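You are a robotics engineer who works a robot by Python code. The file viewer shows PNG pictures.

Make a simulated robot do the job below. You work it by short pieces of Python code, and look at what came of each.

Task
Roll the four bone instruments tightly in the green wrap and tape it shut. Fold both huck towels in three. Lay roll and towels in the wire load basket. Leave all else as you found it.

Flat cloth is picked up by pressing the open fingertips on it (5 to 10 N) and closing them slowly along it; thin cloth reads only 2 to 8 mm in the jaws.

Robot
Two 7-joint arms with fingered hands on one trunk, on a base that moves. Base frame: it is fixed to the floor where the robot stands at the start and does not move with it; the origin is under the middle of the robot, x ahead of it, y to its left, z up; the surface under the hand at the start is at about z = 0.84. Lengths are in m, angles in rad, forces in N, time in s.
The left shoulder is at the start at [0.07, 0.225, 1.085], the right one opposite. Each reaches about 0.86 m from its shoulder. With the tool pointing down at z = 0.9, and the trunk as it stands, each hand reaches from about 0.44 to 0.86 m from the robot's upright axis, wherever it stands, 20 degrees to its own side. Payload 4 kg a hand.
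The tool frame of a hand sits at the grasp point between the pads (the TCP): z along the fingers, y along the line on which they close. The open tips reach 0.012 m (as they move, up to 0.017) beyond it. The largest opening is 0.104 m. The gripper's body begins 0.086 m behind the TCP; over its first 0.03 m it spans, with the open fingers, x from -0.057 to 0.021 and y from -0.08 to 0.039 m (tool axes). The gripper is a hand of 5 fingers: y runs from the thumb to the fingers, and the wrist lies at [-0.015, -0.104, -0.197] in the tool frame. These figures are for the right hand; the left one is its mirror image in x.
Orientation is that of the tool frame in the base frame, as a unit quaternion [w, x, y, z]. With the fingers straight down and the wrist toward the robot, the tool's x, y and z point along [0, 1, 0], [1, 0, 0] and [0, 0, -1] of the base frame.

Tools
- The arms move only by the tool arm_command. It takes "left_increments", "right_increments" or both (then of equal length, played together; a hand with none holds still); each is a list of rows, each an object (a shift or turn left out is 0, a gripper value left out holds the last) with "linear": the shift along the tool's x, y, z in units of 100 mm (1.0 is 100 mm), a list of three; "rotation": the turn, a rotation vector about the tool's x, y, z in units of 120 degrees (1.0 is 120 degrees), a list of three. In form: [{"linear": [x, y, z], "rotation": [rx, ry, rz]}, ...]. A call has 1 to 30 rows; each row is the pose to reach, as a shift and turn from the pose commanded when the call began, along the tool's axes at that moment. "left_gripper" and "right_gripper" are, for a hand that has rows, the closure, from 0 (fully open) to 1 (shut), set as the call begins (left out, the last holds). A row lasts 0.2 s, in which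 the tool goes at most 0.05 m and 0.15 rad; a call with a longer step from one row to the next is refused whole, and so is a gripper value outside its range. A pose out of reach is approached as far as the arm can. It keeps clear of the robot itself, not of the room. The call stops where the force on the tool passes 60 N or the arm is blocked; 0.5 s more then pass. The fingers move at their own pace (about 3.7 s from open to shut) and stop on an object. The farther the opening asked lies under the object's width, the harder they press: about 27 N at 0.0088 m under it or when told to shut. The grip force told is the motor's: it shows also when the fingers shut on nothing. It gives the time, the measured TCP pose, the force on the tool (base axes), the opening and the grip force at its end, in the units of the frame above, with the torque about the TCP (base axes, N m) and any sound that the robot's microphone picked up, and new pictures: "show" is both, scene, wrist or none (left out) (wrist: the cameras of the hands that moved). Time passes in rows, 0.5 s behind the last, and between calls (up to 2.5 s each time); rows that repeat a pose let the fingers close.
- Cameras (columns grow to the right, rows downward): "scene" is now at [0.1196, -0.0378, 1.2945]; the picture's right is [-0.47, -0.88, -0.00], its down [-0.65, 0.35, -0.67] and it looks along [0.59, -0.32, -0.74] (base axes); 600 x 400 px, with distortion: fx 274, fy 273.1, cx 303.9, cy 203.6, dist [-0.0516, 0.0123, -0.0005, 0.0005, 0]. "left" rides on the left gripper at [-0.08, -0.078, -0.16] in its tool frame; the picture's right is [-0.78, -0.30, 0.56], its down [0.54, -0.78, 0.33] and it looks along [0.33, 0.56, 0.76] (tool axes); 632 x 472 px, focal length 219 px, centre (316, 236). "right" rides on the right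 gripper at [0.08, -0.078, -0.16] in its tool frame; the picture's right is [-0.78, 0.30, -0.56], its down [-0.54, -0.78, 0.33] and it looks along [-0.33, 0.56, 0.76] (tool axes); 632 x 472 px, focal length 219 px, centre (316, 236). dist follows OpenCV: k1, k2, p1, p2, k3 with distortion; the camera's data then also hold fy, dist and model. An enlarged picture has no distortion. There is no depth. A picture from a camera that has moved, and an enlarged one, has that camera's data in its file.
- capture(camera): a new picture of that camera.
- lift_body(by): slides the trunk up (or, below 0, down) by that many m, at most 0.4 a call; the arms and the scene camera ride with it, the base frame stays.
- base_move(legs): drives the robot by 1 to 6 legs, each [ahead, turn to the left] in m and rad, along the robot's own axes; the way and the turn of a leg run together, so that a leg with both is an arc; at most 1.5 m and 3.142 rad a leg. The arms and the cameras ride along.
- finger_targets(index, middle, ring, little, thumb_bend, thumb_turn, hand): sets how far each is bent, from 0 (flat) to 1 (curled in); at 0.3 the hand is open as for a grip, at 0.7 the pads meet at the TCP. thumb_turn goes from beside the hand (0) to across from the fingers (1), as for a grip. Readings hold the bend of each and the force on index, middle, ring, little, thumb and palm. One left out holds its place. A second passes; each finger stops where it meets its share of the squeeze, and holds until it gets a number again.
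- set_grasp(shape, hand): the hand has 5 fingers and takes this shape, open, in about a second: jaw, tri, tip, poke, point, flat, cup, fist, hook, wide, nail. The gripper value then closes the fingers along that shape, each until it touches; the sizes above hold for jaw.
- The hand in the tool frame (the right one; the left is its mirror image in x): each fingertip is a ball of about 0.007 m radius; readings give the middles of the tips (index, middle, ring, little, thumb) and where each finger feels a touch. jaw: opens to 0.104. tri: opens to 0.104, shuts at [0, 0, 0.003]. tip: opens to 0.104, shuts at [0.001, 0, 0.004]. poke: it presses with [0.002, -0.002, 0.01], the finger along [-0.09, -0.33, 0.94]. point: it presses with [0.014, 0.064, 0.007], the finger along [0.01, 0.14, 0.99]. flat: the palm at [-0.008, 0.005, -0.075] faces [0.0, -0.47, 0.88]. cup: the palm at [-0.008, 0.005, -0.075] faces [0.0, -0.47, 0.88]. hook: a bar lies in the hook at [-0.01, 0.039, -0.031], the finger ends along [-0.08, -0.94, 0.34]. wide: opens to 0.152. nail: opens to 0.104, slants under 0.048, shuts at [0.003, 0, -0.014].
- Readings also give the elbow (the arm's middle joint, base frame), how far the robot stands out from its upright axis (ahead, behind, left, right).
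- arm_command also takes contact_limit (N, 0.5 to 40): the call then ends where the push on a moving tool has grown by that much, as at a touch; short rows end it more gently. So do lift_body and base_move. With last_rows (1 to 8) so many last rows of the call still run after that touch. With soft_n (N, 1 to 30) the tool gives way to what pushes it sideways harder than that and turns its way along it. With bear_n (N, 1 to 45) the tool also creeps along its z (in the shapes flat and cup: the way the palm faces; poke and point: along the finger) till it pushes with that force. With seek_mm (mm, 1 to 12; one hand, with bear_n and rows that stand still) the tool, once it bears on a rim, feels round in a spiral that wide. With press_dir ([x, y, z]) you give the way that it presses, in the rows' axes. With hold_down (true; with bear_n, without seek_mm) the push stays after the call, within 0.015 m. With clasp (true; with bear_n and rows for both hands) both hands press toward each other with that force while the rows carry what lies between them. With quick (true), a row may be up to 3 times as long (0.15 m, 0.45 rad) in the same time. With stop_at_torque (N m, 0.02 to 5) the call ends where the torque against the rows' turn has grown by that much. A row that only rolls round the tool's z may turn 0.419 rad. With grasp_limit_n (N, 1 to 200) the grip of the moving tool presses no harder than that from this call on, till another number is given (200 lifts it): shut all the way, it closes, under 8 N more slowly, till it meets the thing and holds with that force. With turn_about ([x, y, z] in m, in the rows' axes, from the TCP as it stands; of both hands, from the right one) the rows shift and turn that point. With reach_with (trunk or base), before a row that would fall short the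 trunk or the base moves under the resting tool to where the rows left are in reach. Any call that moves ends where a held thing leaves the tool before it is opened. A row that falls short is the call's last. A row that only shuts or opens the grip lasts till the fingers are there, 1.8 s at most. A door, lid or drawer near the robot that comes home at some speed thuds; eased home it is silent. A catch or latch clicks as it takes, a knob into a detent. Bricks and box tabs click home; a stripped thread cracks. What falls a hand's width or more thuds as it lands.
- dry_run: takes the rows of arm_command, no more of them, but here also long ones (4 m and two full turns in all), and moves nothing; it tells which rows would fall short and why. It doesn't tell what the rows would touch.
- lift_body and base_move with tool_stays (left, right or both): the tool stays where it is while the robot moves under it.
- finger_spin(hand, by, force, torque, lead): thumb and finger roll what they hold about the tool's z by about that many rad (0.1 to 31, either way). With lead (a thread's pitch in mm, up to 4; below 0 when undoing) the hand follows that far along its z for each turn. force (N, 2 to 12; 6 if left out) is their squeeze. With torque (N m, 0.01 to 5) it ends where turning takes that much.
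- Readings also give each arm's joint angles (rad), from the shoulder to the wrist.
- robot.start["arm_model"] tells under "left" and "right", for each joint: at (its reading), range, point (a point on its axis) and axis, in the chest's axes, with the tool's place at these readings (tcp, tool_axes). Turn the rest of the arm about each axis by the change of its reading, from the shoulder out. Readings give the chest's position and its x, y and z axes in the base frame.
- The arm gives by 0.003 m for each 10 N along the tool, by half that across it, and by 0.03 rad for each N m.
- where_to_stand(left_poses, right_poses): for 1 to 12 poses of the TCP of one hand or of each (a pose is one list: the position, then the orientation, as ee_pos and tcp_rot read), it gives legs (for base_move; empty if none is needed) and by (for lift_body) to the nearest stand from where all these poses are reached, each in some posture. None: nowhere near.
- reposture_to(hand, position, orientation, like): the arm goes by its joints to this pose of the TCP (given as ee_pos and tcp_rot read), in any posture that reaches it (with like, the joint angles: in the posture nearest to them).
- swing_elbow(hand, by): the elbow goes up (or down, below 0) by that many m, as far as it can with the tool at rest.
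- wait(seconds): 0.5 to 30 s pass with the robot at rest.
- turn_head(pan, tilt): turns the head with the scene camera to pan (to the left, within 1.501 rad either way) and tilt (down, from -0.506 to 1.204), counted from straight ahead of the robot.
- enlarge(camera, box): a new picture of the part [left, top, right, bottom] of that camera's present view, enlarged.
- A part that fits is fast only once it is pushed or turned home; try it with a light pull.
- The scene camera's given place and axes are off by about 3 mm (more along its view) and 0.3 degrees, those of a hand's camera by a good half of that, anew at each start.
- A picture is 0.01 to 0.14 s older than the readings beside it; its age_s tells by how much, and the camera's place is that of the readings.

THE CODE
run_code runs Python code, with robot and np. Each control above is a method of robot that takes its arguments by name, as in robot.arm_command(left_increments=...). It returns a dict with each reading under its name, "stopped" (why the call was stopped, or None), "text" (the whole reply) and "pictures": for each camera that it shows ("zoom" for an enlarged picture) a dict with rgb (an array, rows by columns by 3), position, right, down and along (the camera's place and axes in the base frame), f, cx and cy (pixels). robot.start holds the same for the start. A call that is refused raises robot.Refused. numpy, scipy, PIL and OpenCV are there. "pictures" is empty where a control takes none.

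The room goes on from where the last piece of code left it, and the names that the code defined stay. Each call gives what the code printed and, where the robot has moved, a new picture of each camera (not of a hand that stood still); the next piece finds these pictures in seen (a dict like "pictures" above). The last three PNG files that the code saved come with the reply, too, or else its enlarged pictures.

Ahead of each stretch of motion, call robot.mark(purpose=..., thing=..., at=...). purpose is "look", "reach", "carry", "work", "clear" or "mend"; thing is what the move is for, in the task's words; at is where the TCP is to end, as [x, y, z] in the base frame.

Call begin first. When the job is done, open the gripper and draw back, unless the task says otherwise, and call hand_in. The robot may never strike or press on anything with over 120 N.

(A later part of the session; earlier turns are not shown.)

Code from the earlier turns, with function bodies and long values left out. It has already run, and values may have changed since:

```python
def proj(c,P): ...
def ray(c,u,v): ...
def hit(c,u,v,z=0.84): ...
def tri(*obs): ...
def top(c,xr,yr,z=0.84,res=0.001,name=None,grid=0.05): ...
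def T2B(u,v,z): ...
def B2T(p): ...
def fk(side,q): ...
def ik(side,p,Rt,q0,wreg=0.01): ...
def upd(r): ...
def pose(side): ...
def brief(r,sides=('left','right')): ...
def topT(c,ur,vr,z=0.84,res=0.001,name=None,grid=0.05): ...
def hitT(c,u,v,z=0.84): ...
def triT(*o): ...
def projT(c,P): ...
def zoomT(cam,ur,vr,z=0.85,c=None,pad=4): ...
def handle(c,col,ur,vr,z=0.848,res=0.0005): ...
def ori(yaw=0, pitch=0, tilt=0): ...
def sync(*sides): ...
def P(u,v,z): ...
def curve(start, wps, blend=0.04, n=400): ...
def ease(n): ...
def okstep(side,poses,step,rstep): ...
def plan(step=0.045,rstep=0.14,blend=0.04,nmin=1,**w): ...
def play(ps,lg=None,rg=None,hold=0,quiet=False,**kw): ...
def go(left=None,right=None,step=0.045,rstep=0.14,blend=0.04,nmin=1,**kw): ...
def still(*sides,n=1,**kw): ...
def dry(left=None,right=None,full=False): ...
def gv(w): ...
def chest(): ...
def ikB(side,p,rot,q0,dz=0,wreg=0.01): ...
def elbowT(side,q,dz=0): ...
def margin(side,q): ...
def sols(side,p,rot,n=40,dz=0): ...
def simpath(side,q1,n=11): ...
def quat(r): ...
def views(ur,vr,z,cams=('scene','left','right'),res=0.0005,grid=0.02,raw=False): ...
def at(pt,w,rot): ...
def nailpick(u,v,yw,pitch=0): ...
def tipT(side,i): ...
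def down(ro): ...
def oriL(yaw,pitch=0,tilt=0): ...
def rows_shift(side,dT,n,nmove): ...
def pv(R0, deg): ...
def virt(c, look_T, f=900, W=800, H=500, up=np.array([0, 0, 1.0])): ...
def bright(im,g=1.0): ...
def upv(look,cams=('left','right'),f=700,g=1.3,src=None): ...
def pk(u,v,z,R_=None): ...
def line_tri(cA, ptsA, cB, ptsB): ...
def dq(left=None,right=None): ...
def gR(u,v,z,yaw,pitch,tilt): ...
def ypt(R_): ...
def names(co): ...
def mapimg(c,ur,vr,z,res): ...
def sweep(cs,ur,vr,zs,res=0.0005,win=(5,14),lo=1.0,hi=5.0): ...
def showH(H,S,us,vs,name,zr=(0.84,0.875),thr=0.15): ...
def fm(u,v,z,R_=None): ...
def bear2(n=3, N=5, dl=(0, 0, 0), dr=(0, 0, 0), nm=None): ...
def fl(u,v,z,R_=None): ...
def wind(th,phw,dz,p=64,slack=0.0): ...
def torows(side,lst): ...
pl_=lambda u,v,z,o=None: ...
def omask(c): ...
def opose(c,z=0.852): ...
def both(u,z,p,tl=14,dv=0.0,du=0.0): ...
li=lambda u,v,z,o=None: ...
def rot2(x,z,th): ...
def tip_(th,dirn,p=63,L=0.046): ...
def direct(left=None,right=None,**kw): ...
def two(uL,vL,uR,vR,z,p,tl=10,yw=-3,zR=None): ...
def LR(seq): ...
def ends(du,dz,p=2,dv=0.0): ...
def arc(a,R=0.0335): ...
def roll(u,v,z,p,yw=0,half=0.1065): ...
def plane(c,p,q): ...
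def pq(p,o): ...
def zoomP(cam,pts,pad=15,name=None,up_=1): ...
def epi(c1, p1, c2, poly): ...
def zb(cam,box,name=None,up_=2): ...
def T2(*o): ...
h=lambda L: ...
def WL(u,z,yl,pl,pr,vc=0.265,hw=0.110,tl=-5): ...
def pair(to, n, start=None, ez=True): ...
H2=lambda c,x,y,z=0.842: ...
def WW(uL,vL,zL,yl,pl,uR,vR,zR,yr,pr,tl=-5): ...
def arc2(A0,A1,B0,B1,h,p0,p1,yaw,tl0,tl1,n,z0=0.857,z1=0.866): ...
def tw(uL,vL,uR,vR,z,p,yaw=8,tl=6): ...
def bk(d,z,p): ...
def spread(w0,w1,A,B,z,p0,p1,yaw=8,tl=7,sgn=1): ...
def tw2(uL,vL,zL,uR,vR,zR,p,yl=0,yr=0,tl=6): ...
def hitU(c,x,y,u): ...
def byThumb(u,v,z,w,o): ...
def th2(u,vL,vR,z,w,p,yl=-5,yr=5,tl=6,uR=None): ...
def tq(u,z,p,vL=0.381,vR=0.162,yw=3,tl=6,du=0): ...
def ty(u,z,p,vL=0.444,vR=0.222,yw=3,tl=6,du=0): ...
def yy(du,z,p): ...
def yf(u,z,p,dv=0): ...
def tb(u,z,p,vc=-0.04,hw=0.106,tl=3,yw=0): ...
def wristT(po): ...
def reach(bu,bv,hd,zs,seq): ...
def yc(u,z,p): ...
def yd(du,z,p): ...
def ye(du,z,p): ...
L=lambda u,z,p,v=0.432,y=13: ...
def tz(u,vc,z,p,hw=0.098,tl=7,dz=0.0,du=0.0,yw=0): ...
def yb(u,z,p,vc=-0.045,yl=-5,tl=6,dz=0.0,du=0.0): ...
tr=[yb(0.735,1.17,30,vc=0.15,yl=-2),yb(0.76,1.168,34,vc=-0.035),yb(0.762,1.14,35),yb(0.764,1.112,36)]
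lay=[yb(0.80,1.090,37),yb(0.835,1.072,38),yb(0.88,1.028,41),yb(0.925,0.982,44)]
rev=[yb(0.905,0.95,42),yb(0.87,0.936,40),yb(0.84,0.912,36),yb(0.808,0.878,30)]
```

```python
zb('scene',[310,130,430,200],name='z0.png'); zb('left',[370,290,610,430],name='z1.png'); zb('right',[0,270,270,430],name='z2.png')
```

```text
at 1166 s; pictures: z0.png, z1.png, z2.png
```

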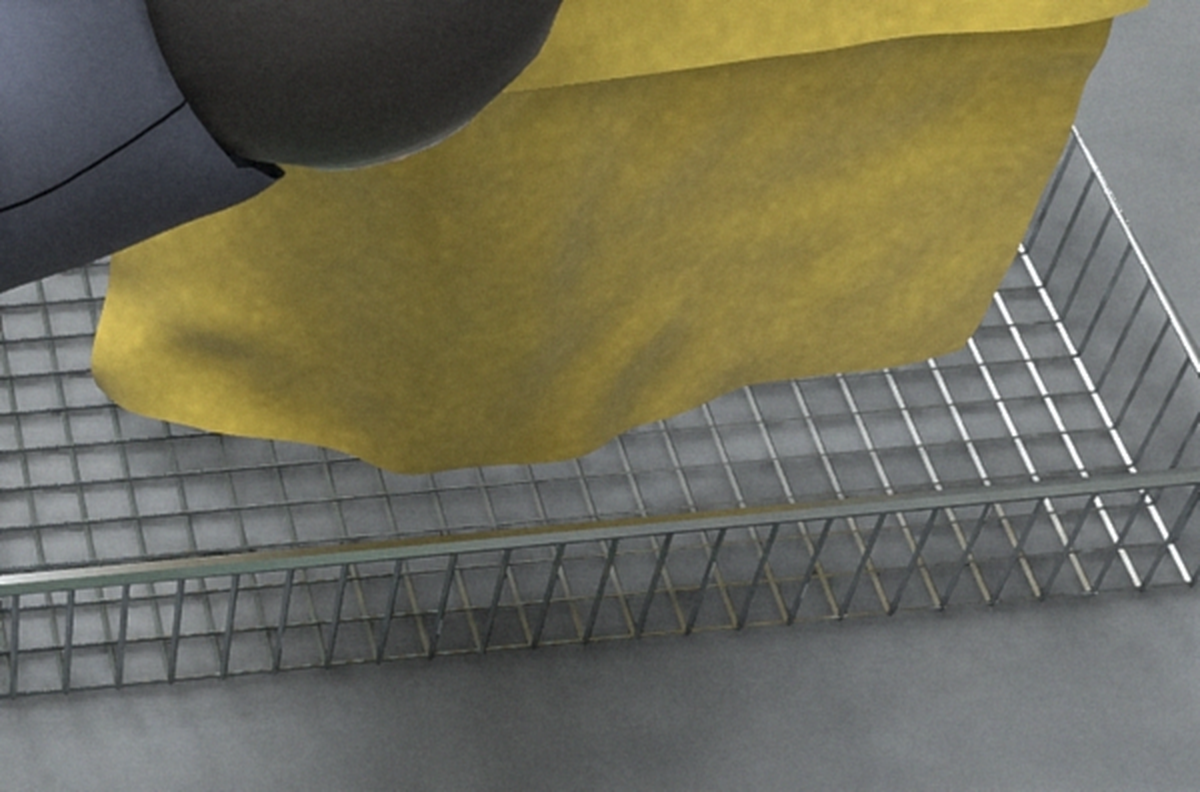

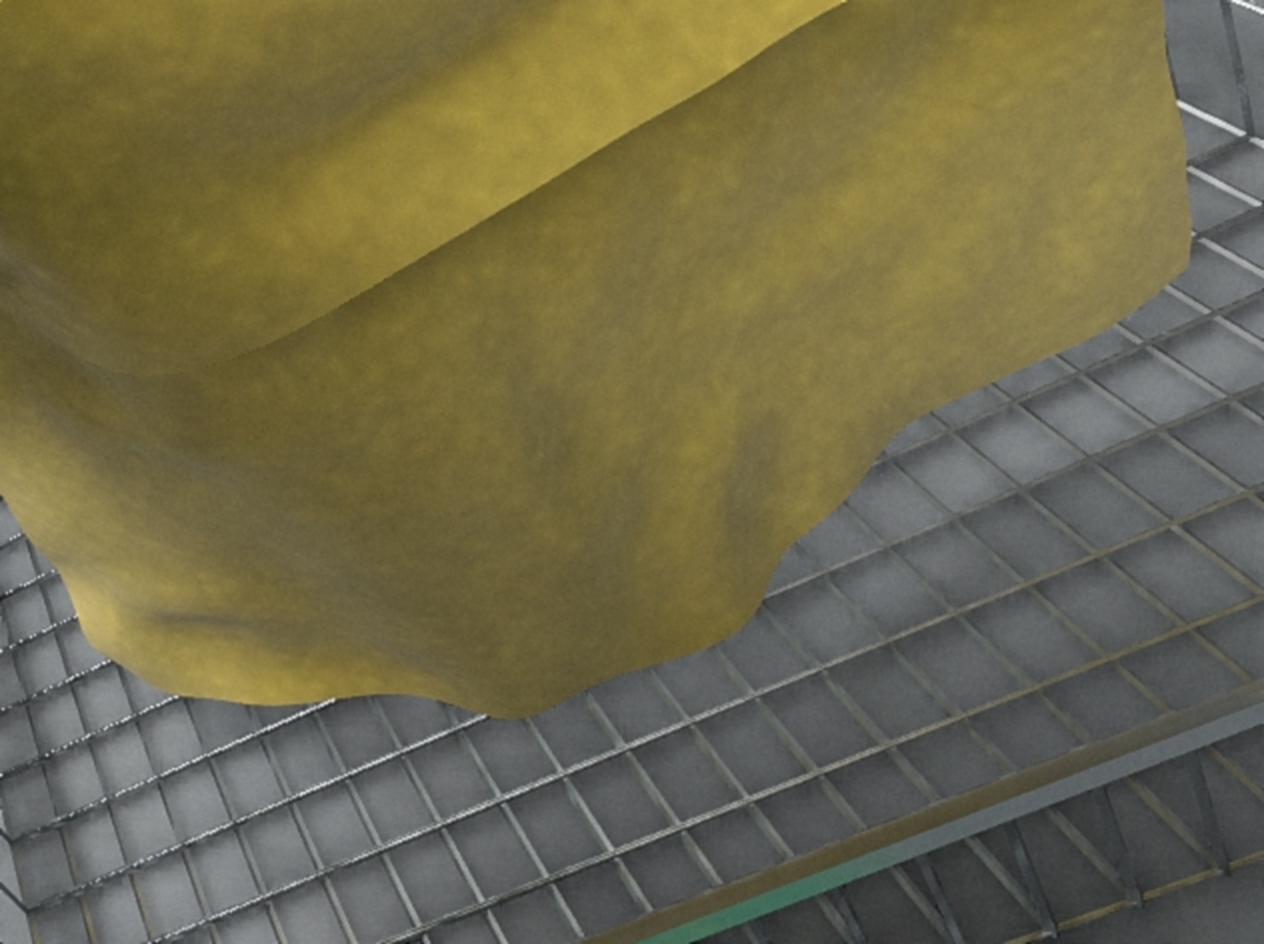

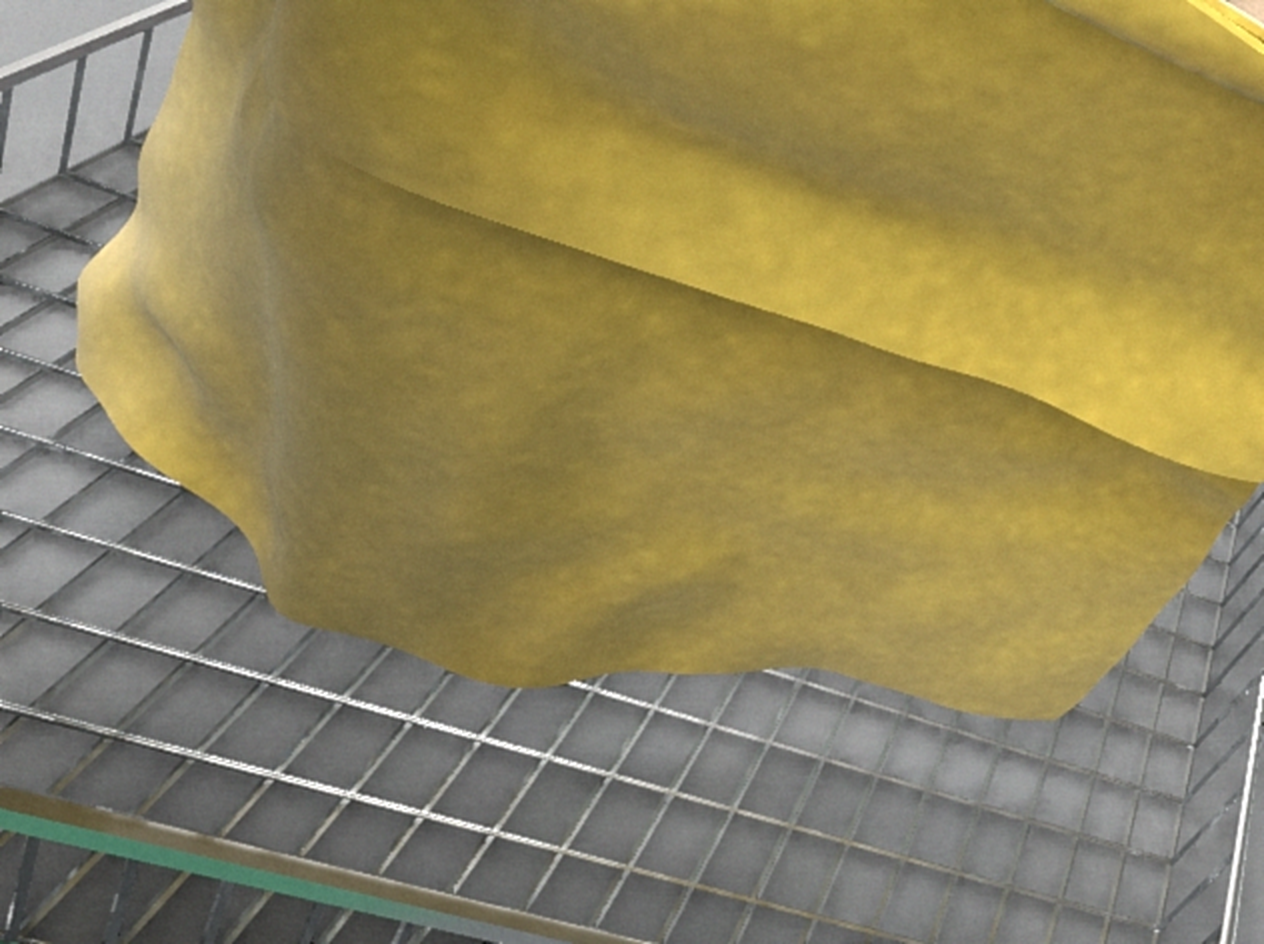

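```python
lay=[yb(0.768,1.094,36),yb(0.802,1.085,37),yb(0.84,1.066,38),yb(0.885,1.024,41),yb(0.922,0.985,44)]
robot.mark(purpose='carry',thing='yellow huck towel into the wire load basket',at=list(lay[-1][0][0]))
r=go(**LR(lay),step=0.02,blend=0.012,nmin=14)
zb('scene',[280,70,460,205],name='z0.png'); zb('left',[260,130,632,460],name='z1.png'); zb('right',[0,110,400,460],name='z2.png')
```

```text
t 1169.4 stopped None
  left T [0.9228 0.0515 0.9857] F [-2.4, 0.3, 3.1] w 0.0 g 22.5 ff [0.0, 0.1, 0.0, 0.0, 0.0, 0.1] q [1.213, -0.297, -1.534, 0.468, -0.361, -0.623, 1.85]
  right T [ 0.9224 -0.144   0.9857] F [-2.6, 1.2, 1.9] w 0.0 g 21.7 ff [0.0, 0.0, 0.0, 0.0, 0.0, 0.0] q [0.892, 0.721, -0.911, 1.103, -0.042, -0.159, 1.19]
at 1170 s; pictures: scene, right, left, z0.png, z1.png, z2.png
```

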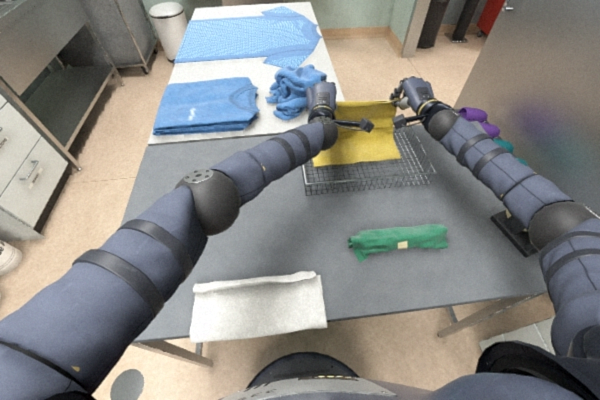

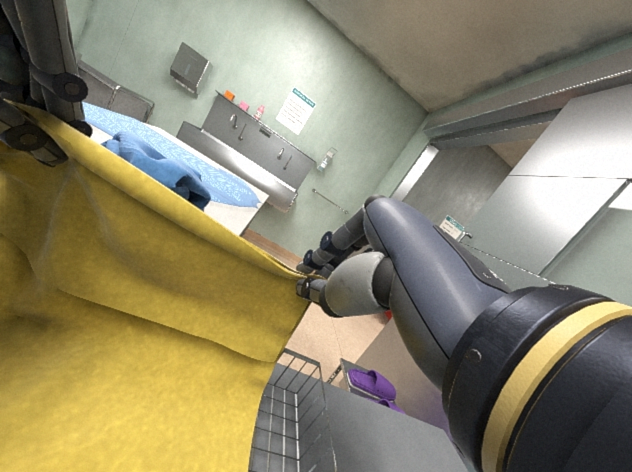

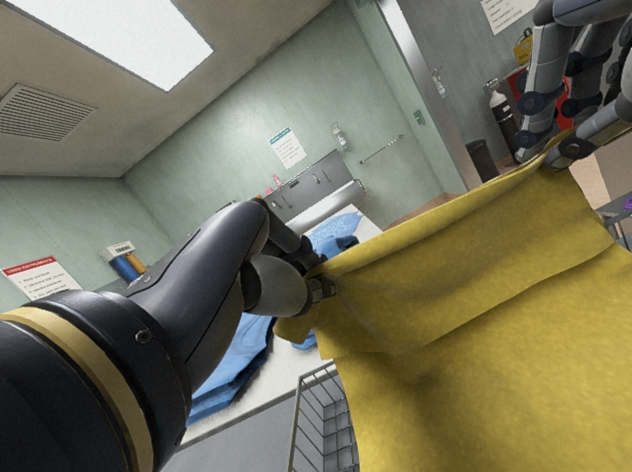

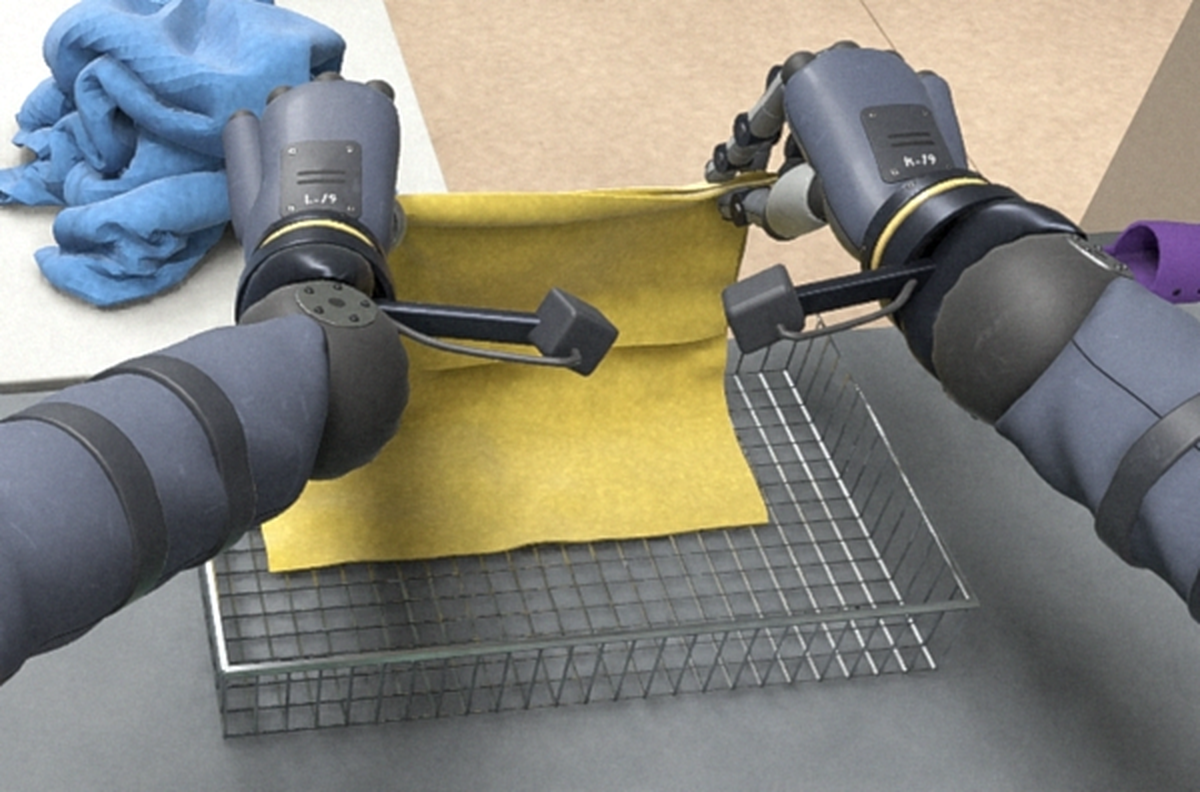

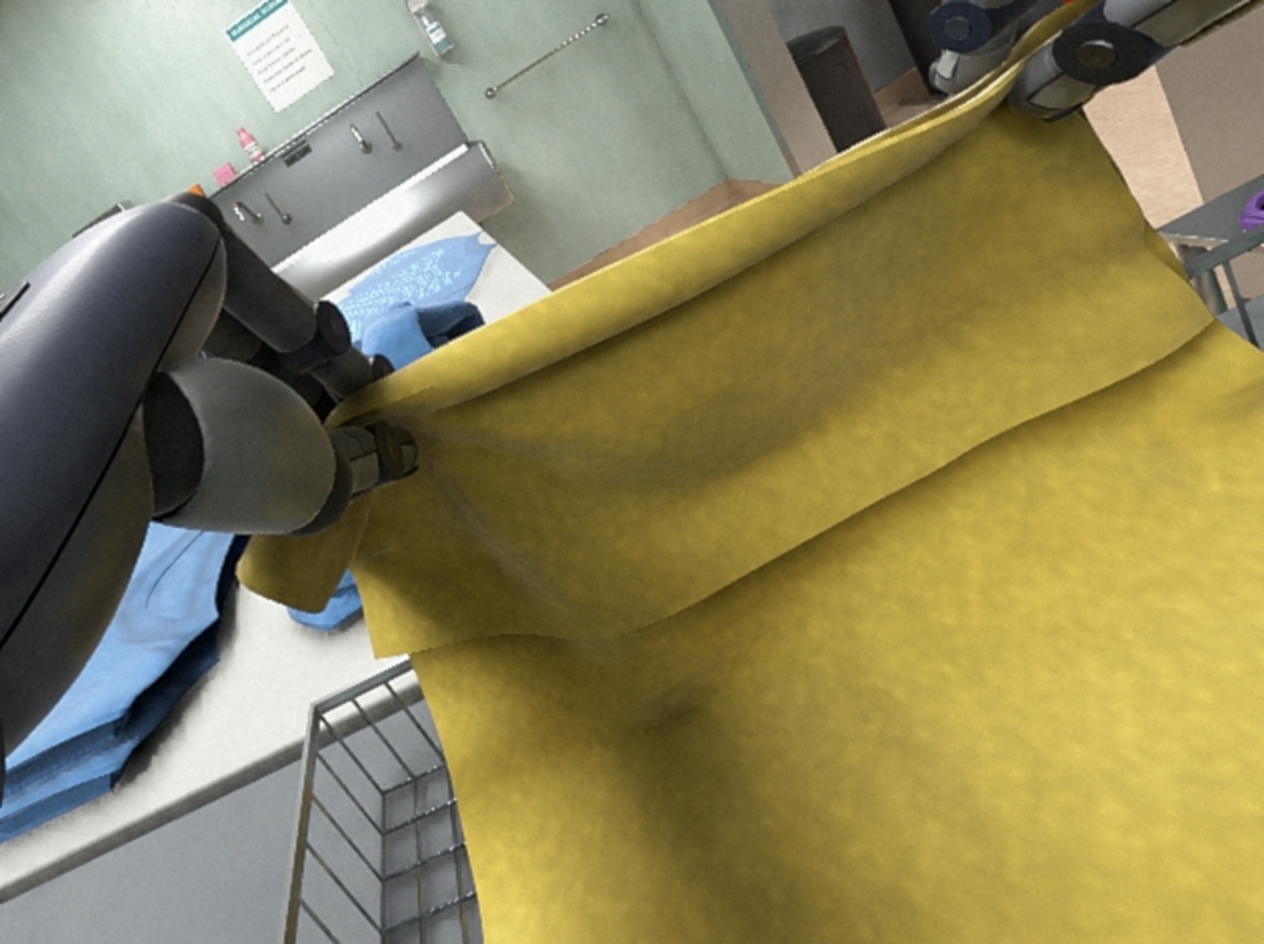

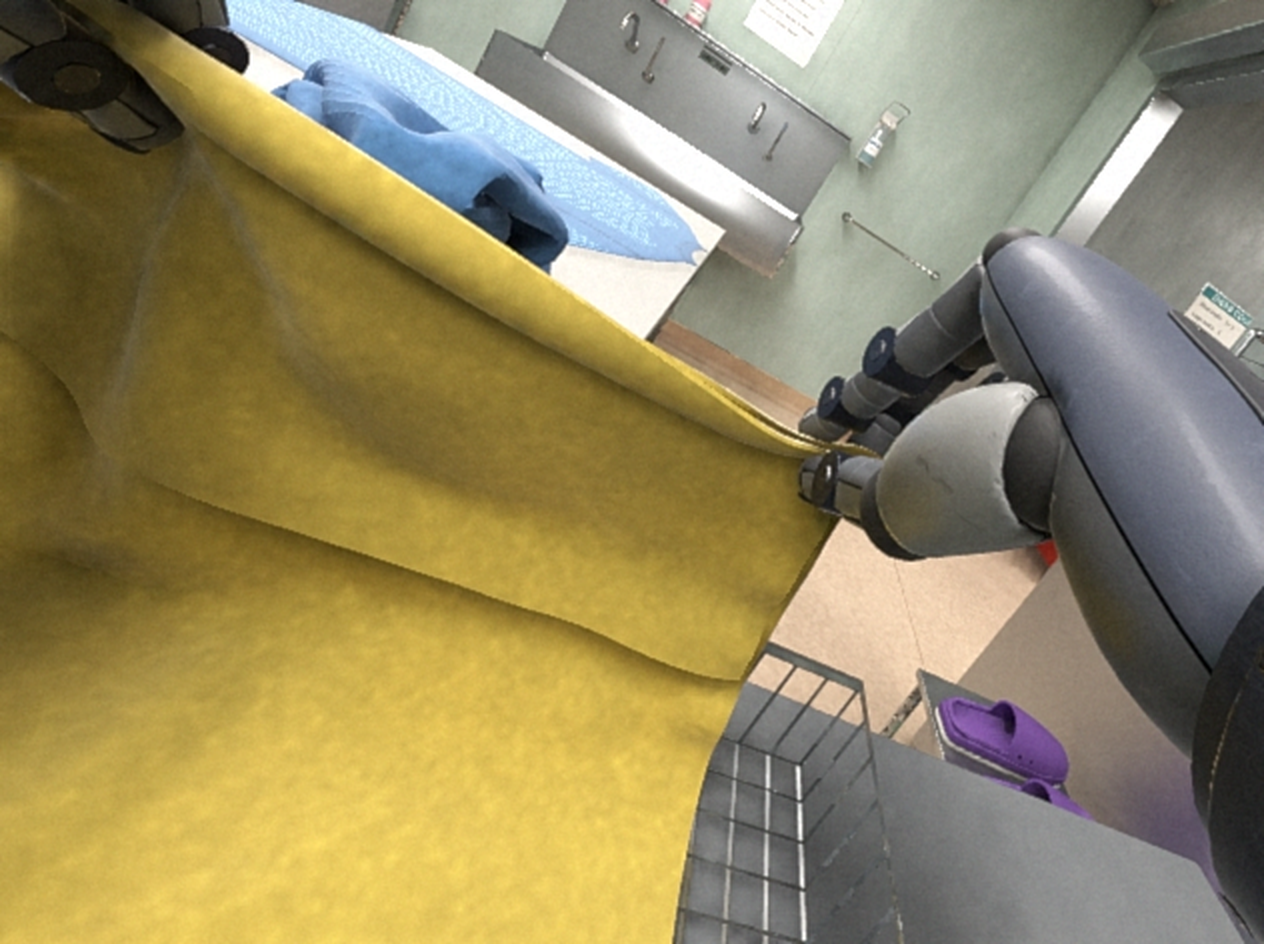

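```python
for x,y in [(270,571),(420,560),(535,543),(767,521)]: print('A edge',H2('scene',x,y,0.846))
print('C right',T2(('left',1215,320),('right',742,680),('scene',725,332)))
print('C left merge',T2(('left',610,638),('right',150,480)))
print('C mid',T2(('left',990,440),('right',590,628)))
print('rim near',H2('scene',225,670,0.891),H2('scene',975,602,0.891),'far', T2(('left',316,708),('left',316,709)) if False else H2('left',316,708,0.891),H2('right',862,685,0.891))
```

```text
A edge [0.8115 0.1018 0.846 ]
A edge [0.8105 0.0228 0.846 ]
A edge [ 0.8158 -0.0398  0.846 ]
A edge [ 0.8179 -0.1664  0.846 ]
C right (array([ 0.9289, -0.1669,  0.8833]), array([0.0014, 0.0024, 0.0011]))
C left merge (array([0.9325, 0.0287, 0.8703]), array([0.0007, 0.0007]))
C mid (array([ 0.9412, -0.1089,  0.869 ]), array([0.0018, 0.0018]))
rim near [0.7105 0.1374 0.891 ] [ 0.7123 -0.2199  0.891 ] far [0.9393 0.1388 0.891 ] [ 0.9452 -0.2194  0.891 ]
at 1170 s; pictures: none, as the robot has not moved
```

```python
robot.mark(purpose='work',thing='yellow huck towel, hinge of the outer fold',at=list(yb(0.915,0.96,44)[0][0]))
r=go(**LR([yb(0.915,0.96,44)]),nmin=5)
zb('scene',[280,70,460,205],name='z0.png'); zb('left',[260,130,632,460],name='z1.png'); zb('right',[0,110,400,460],name='z2.png')
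```

```text
t 1171.2 stopped None
  left T [0.9146 0.0527 0.9604] F [-2.0, -0.2, 1.1] w 0.0 g 22.5 ff [0.1, 0.0, 0.0, 0.0, 0.0, 0.1] q [1.169, -0.3, -1.552, 0.456, -0.433, -0.628, 1.92]
  right T [ 0.9153 -0.1429  0.9601] F [-3.7, -0.1, 0.4] w 0.0 g 22.6 ff [0.0, 0.0, 0.0, 0.0, 0.0, 0.0] q [0.808, 0.684, -0.815, 1.089, -0.11, -0.129, 1.175]
at 1172 s; pictures: scene, right, left, z0.png, z1.png, z2.png
```

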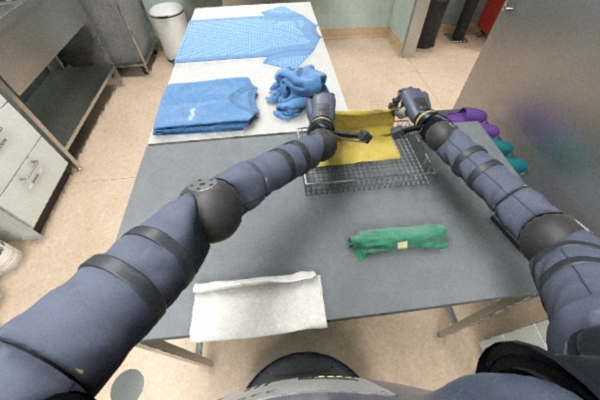

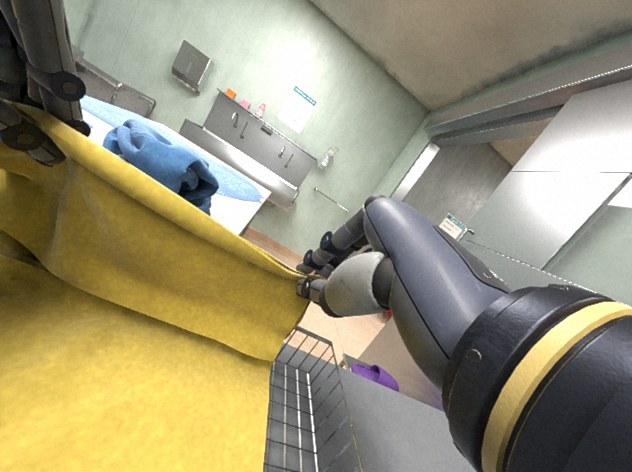

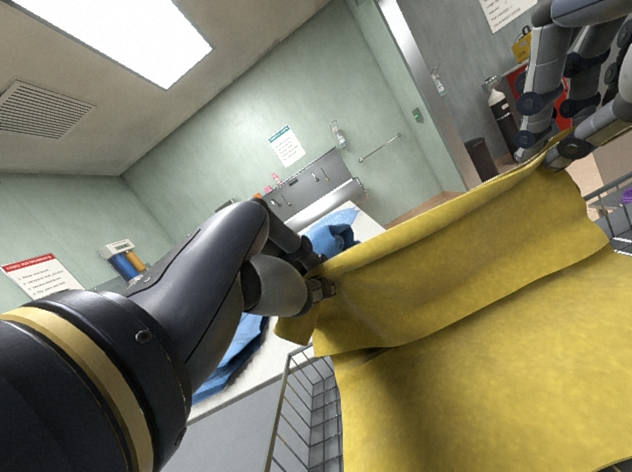

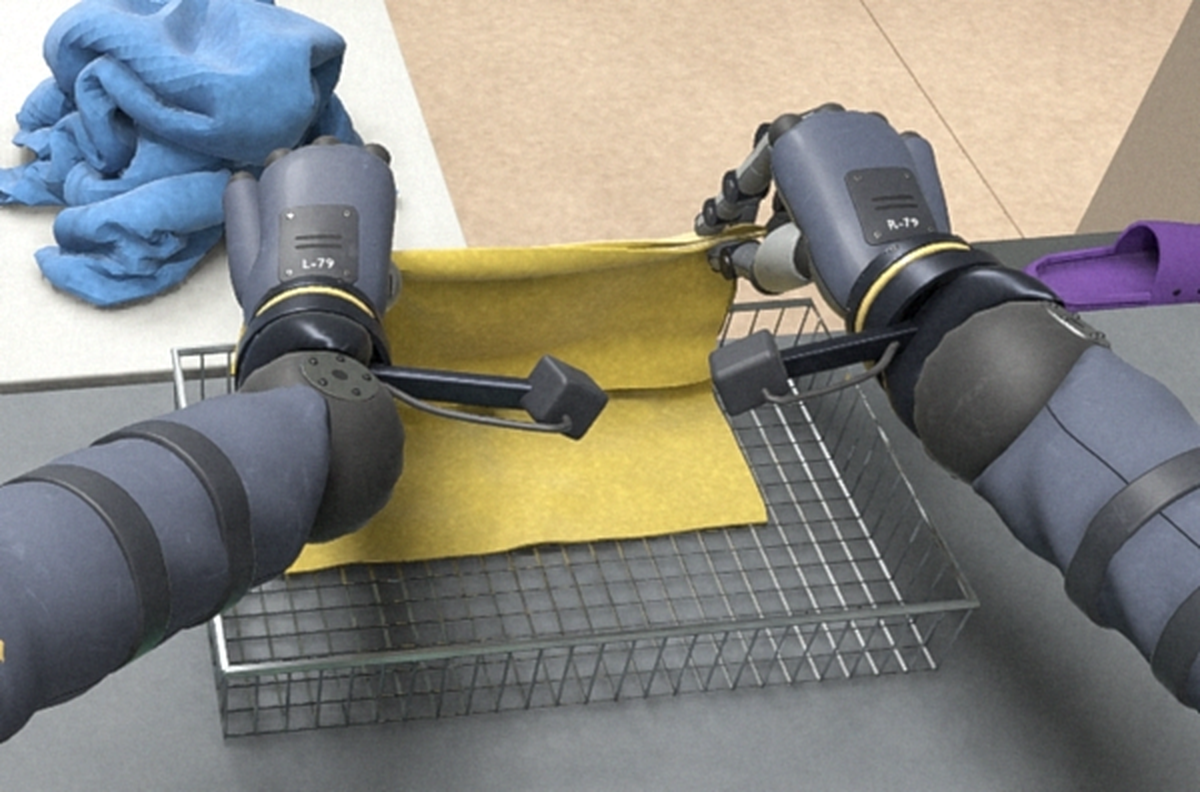

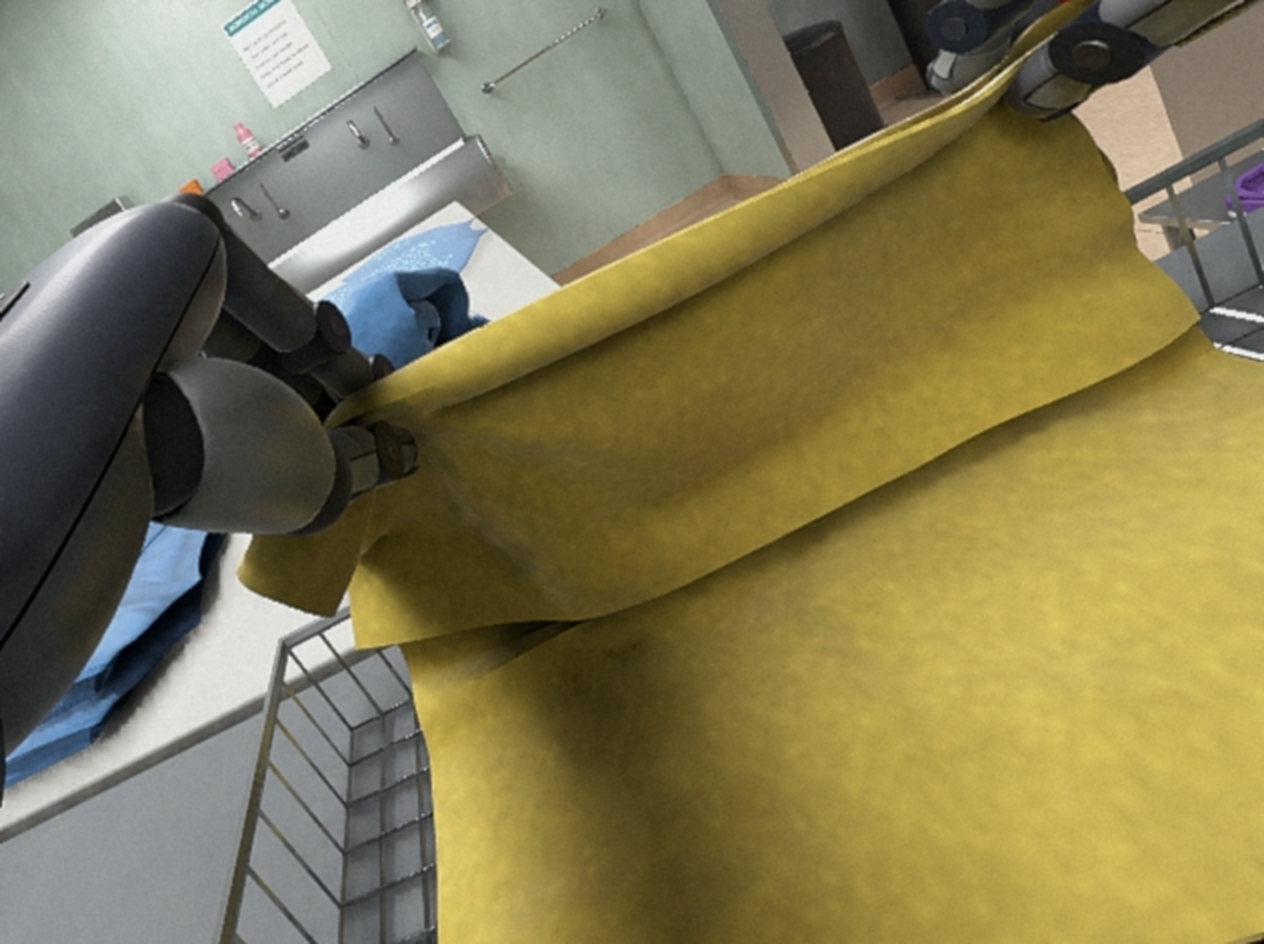

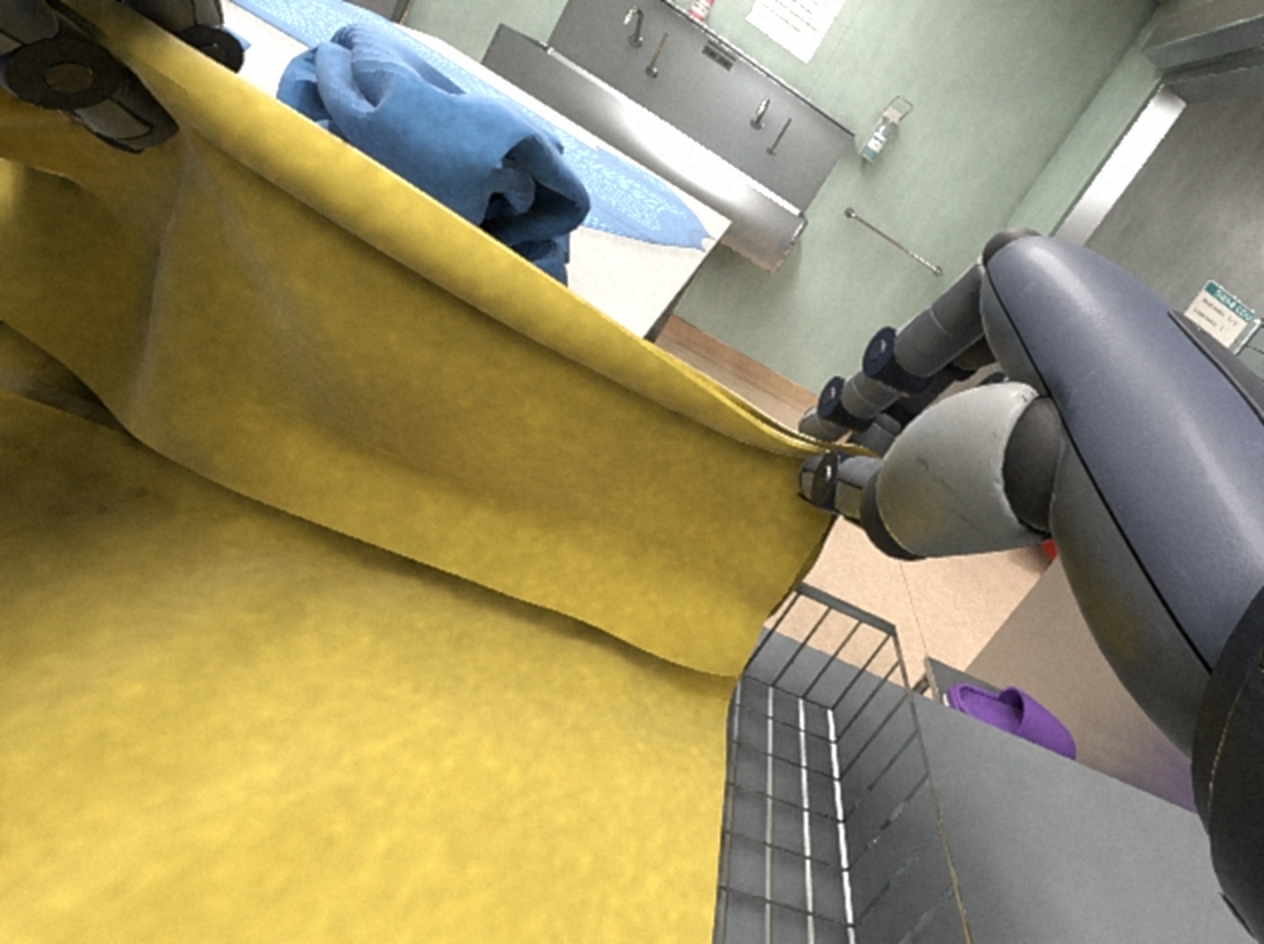

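```python
rev=[yb(0.903,0.951,44),yb(0.883,0.939,44),yb(0.862,0.920,43)]
robot.mark(purpose='work',thing='yellow huck towel, outer fold in the basket',at=list(yb(0.825,0.878,35)[0][0]))
r=go(**LR(rev),nmin=7,blend=0.01)
zb('scene',[280,70,460,205],name='z0.png'); zb('left',[260,130,632,460],name='z1.png'); zb('right',[0,110,400,460],name='z2.png')
```

```text
t 1173.5 stopped None
  left T [0.8622 0.0537 0.9196] F [-4.0, -1.1, -0.2] w 0.0 g 22.1 ff [0.0, 0.1, 0.0, 0.1, 0.0, 0.0] q [1.087, -0.166, -1.604, 0.787, -0.412, -0.841, 1.89]
  right T [ 0.8618 -0.1425  0.9204] F [-0.4, 0.4, 0.5] w 0.0 g 22.0 ff [0.0, 0.1, 0.1, 0.0, 0.0, 0.0] q [0.576, 0.728, -0.656, 1.274, -0.178, -0.164, 1.171]
at 1174 s; pictures: scene, right, left, z0.png, z1.png, z2.png
```

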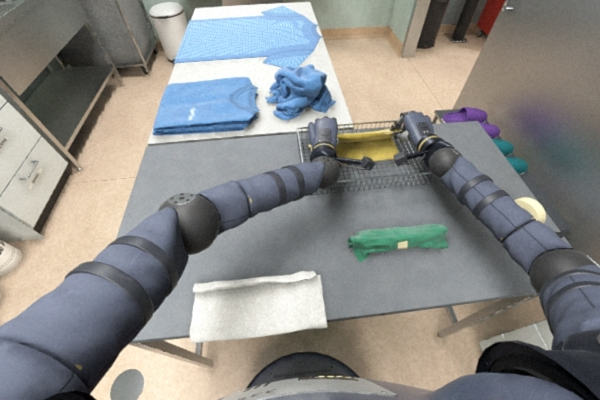

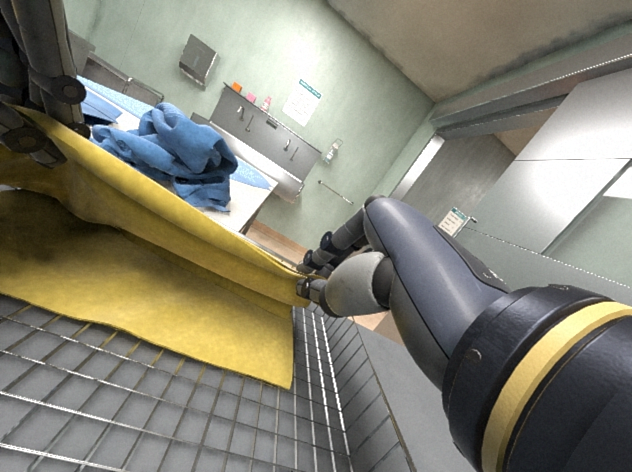

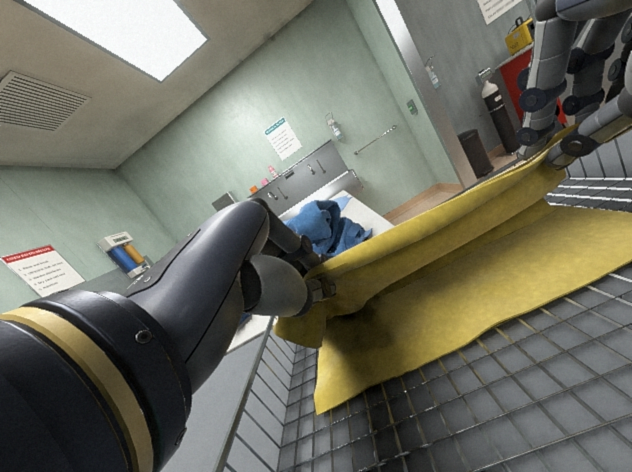

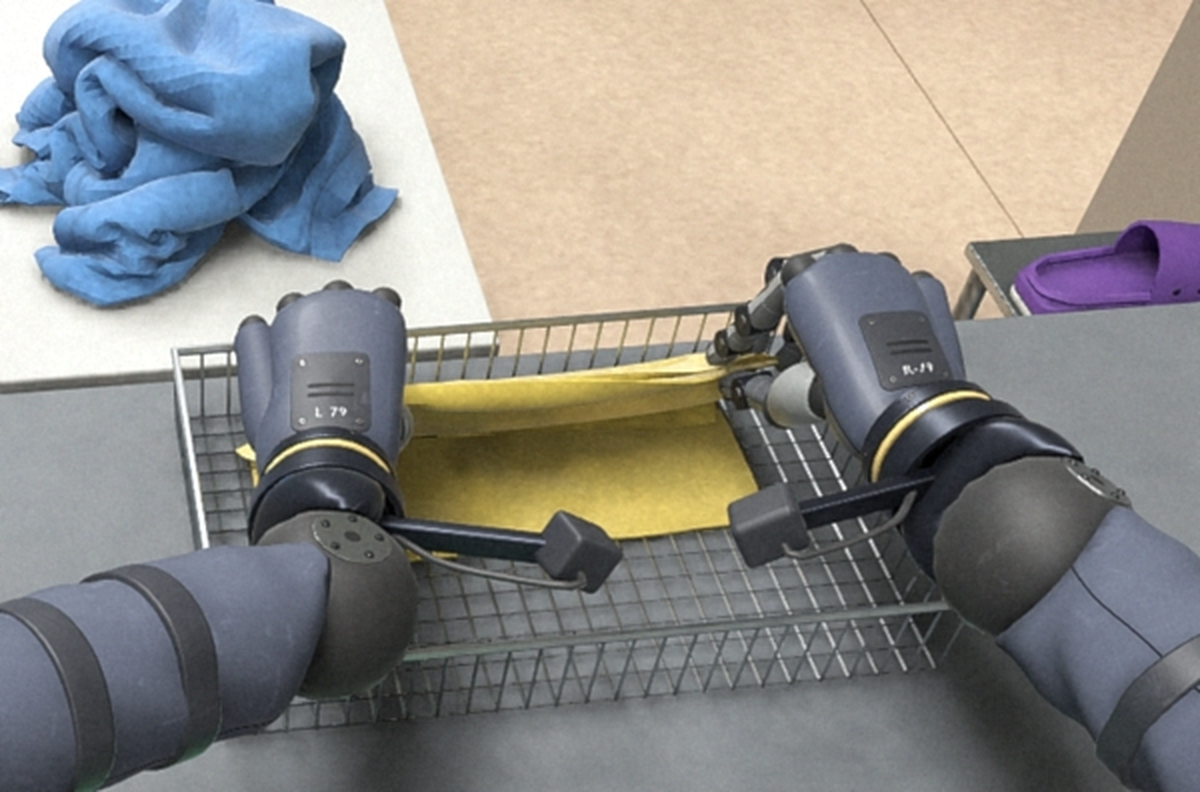

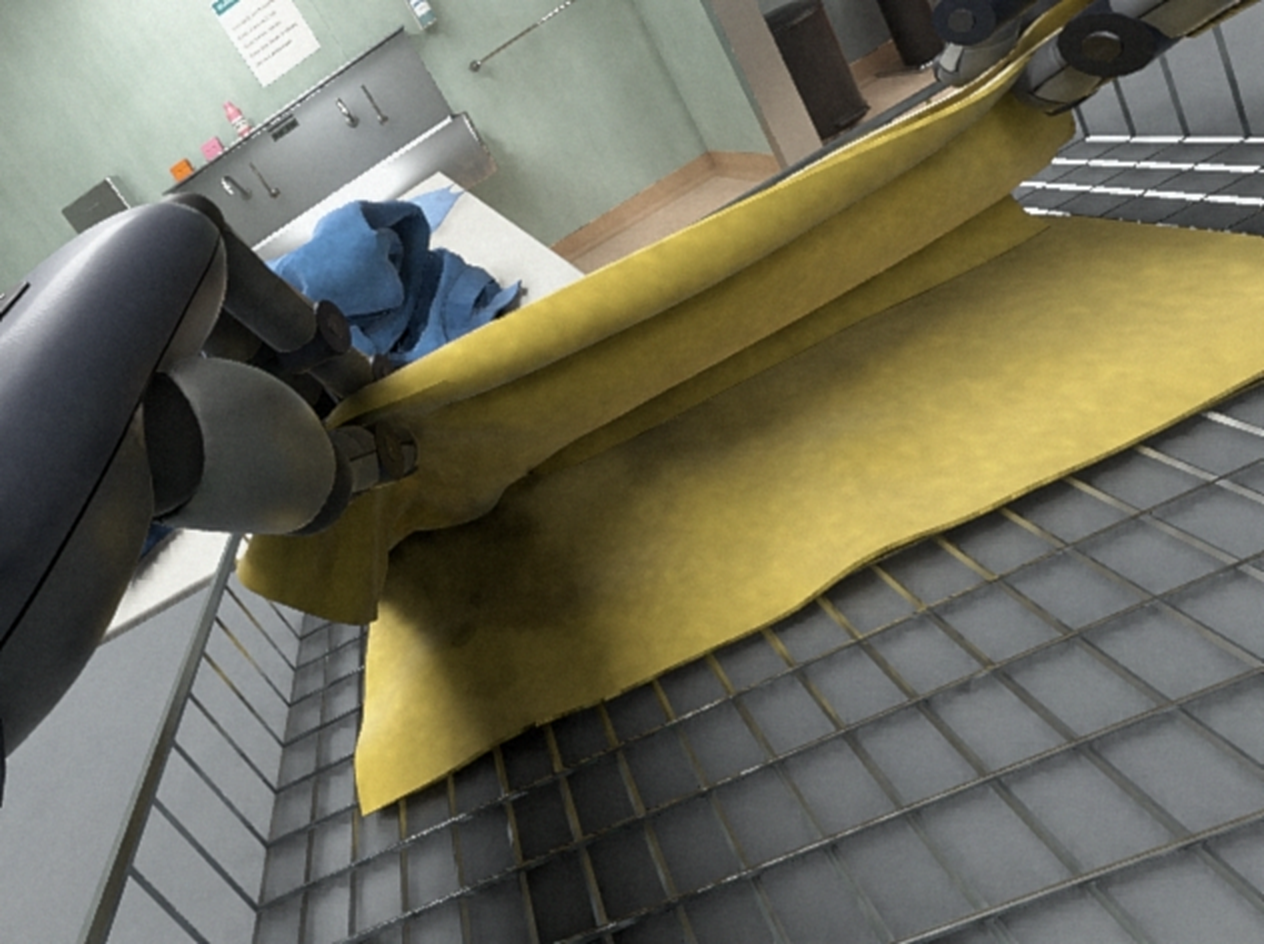

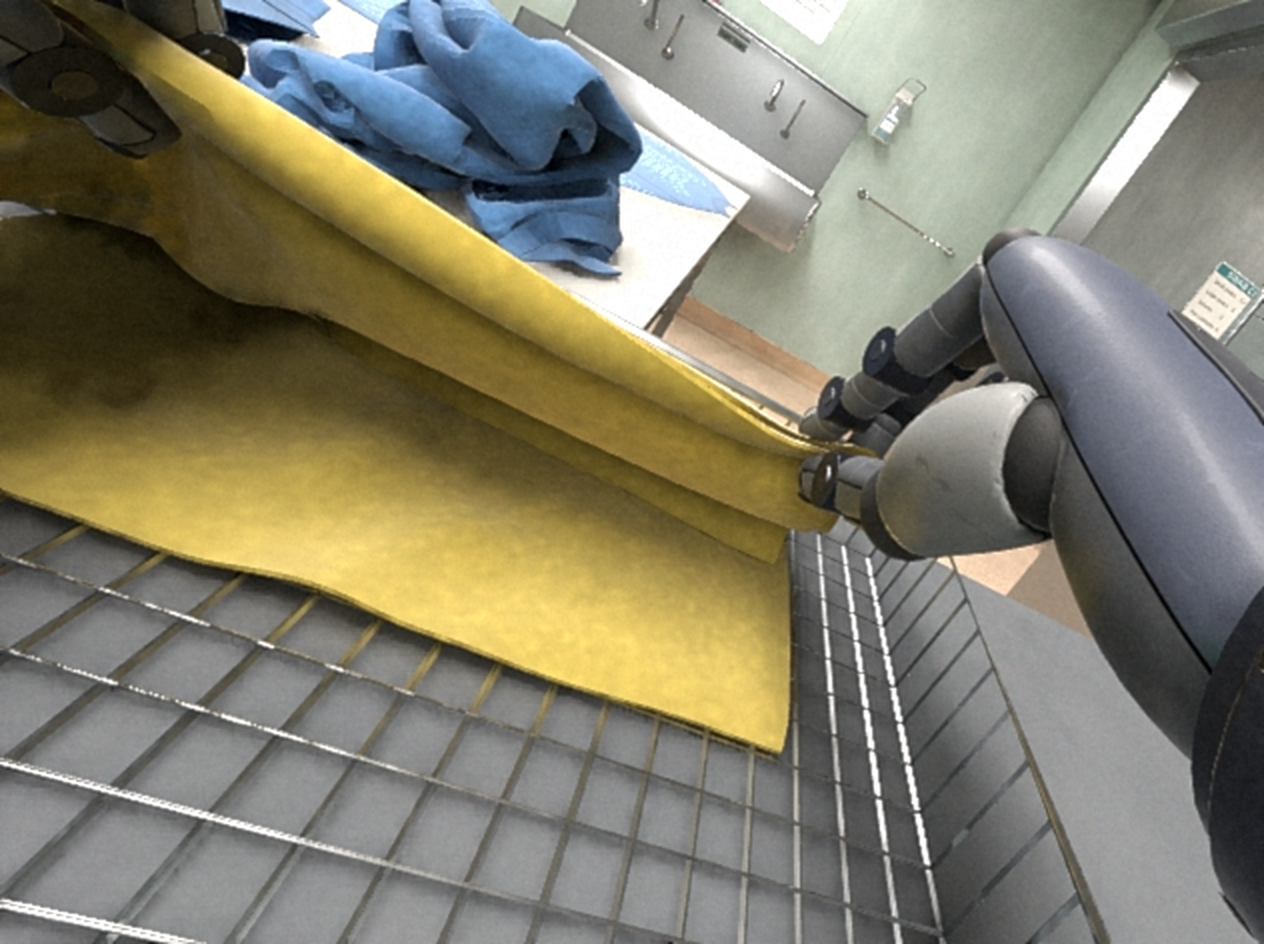

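```python
zb('left',[470,150,600,250],name='z1.png'); zb('right',[220,260,330,345],name='z2.png')
```

```text
at 1174 s; pictures: z1.png, z2.png
```

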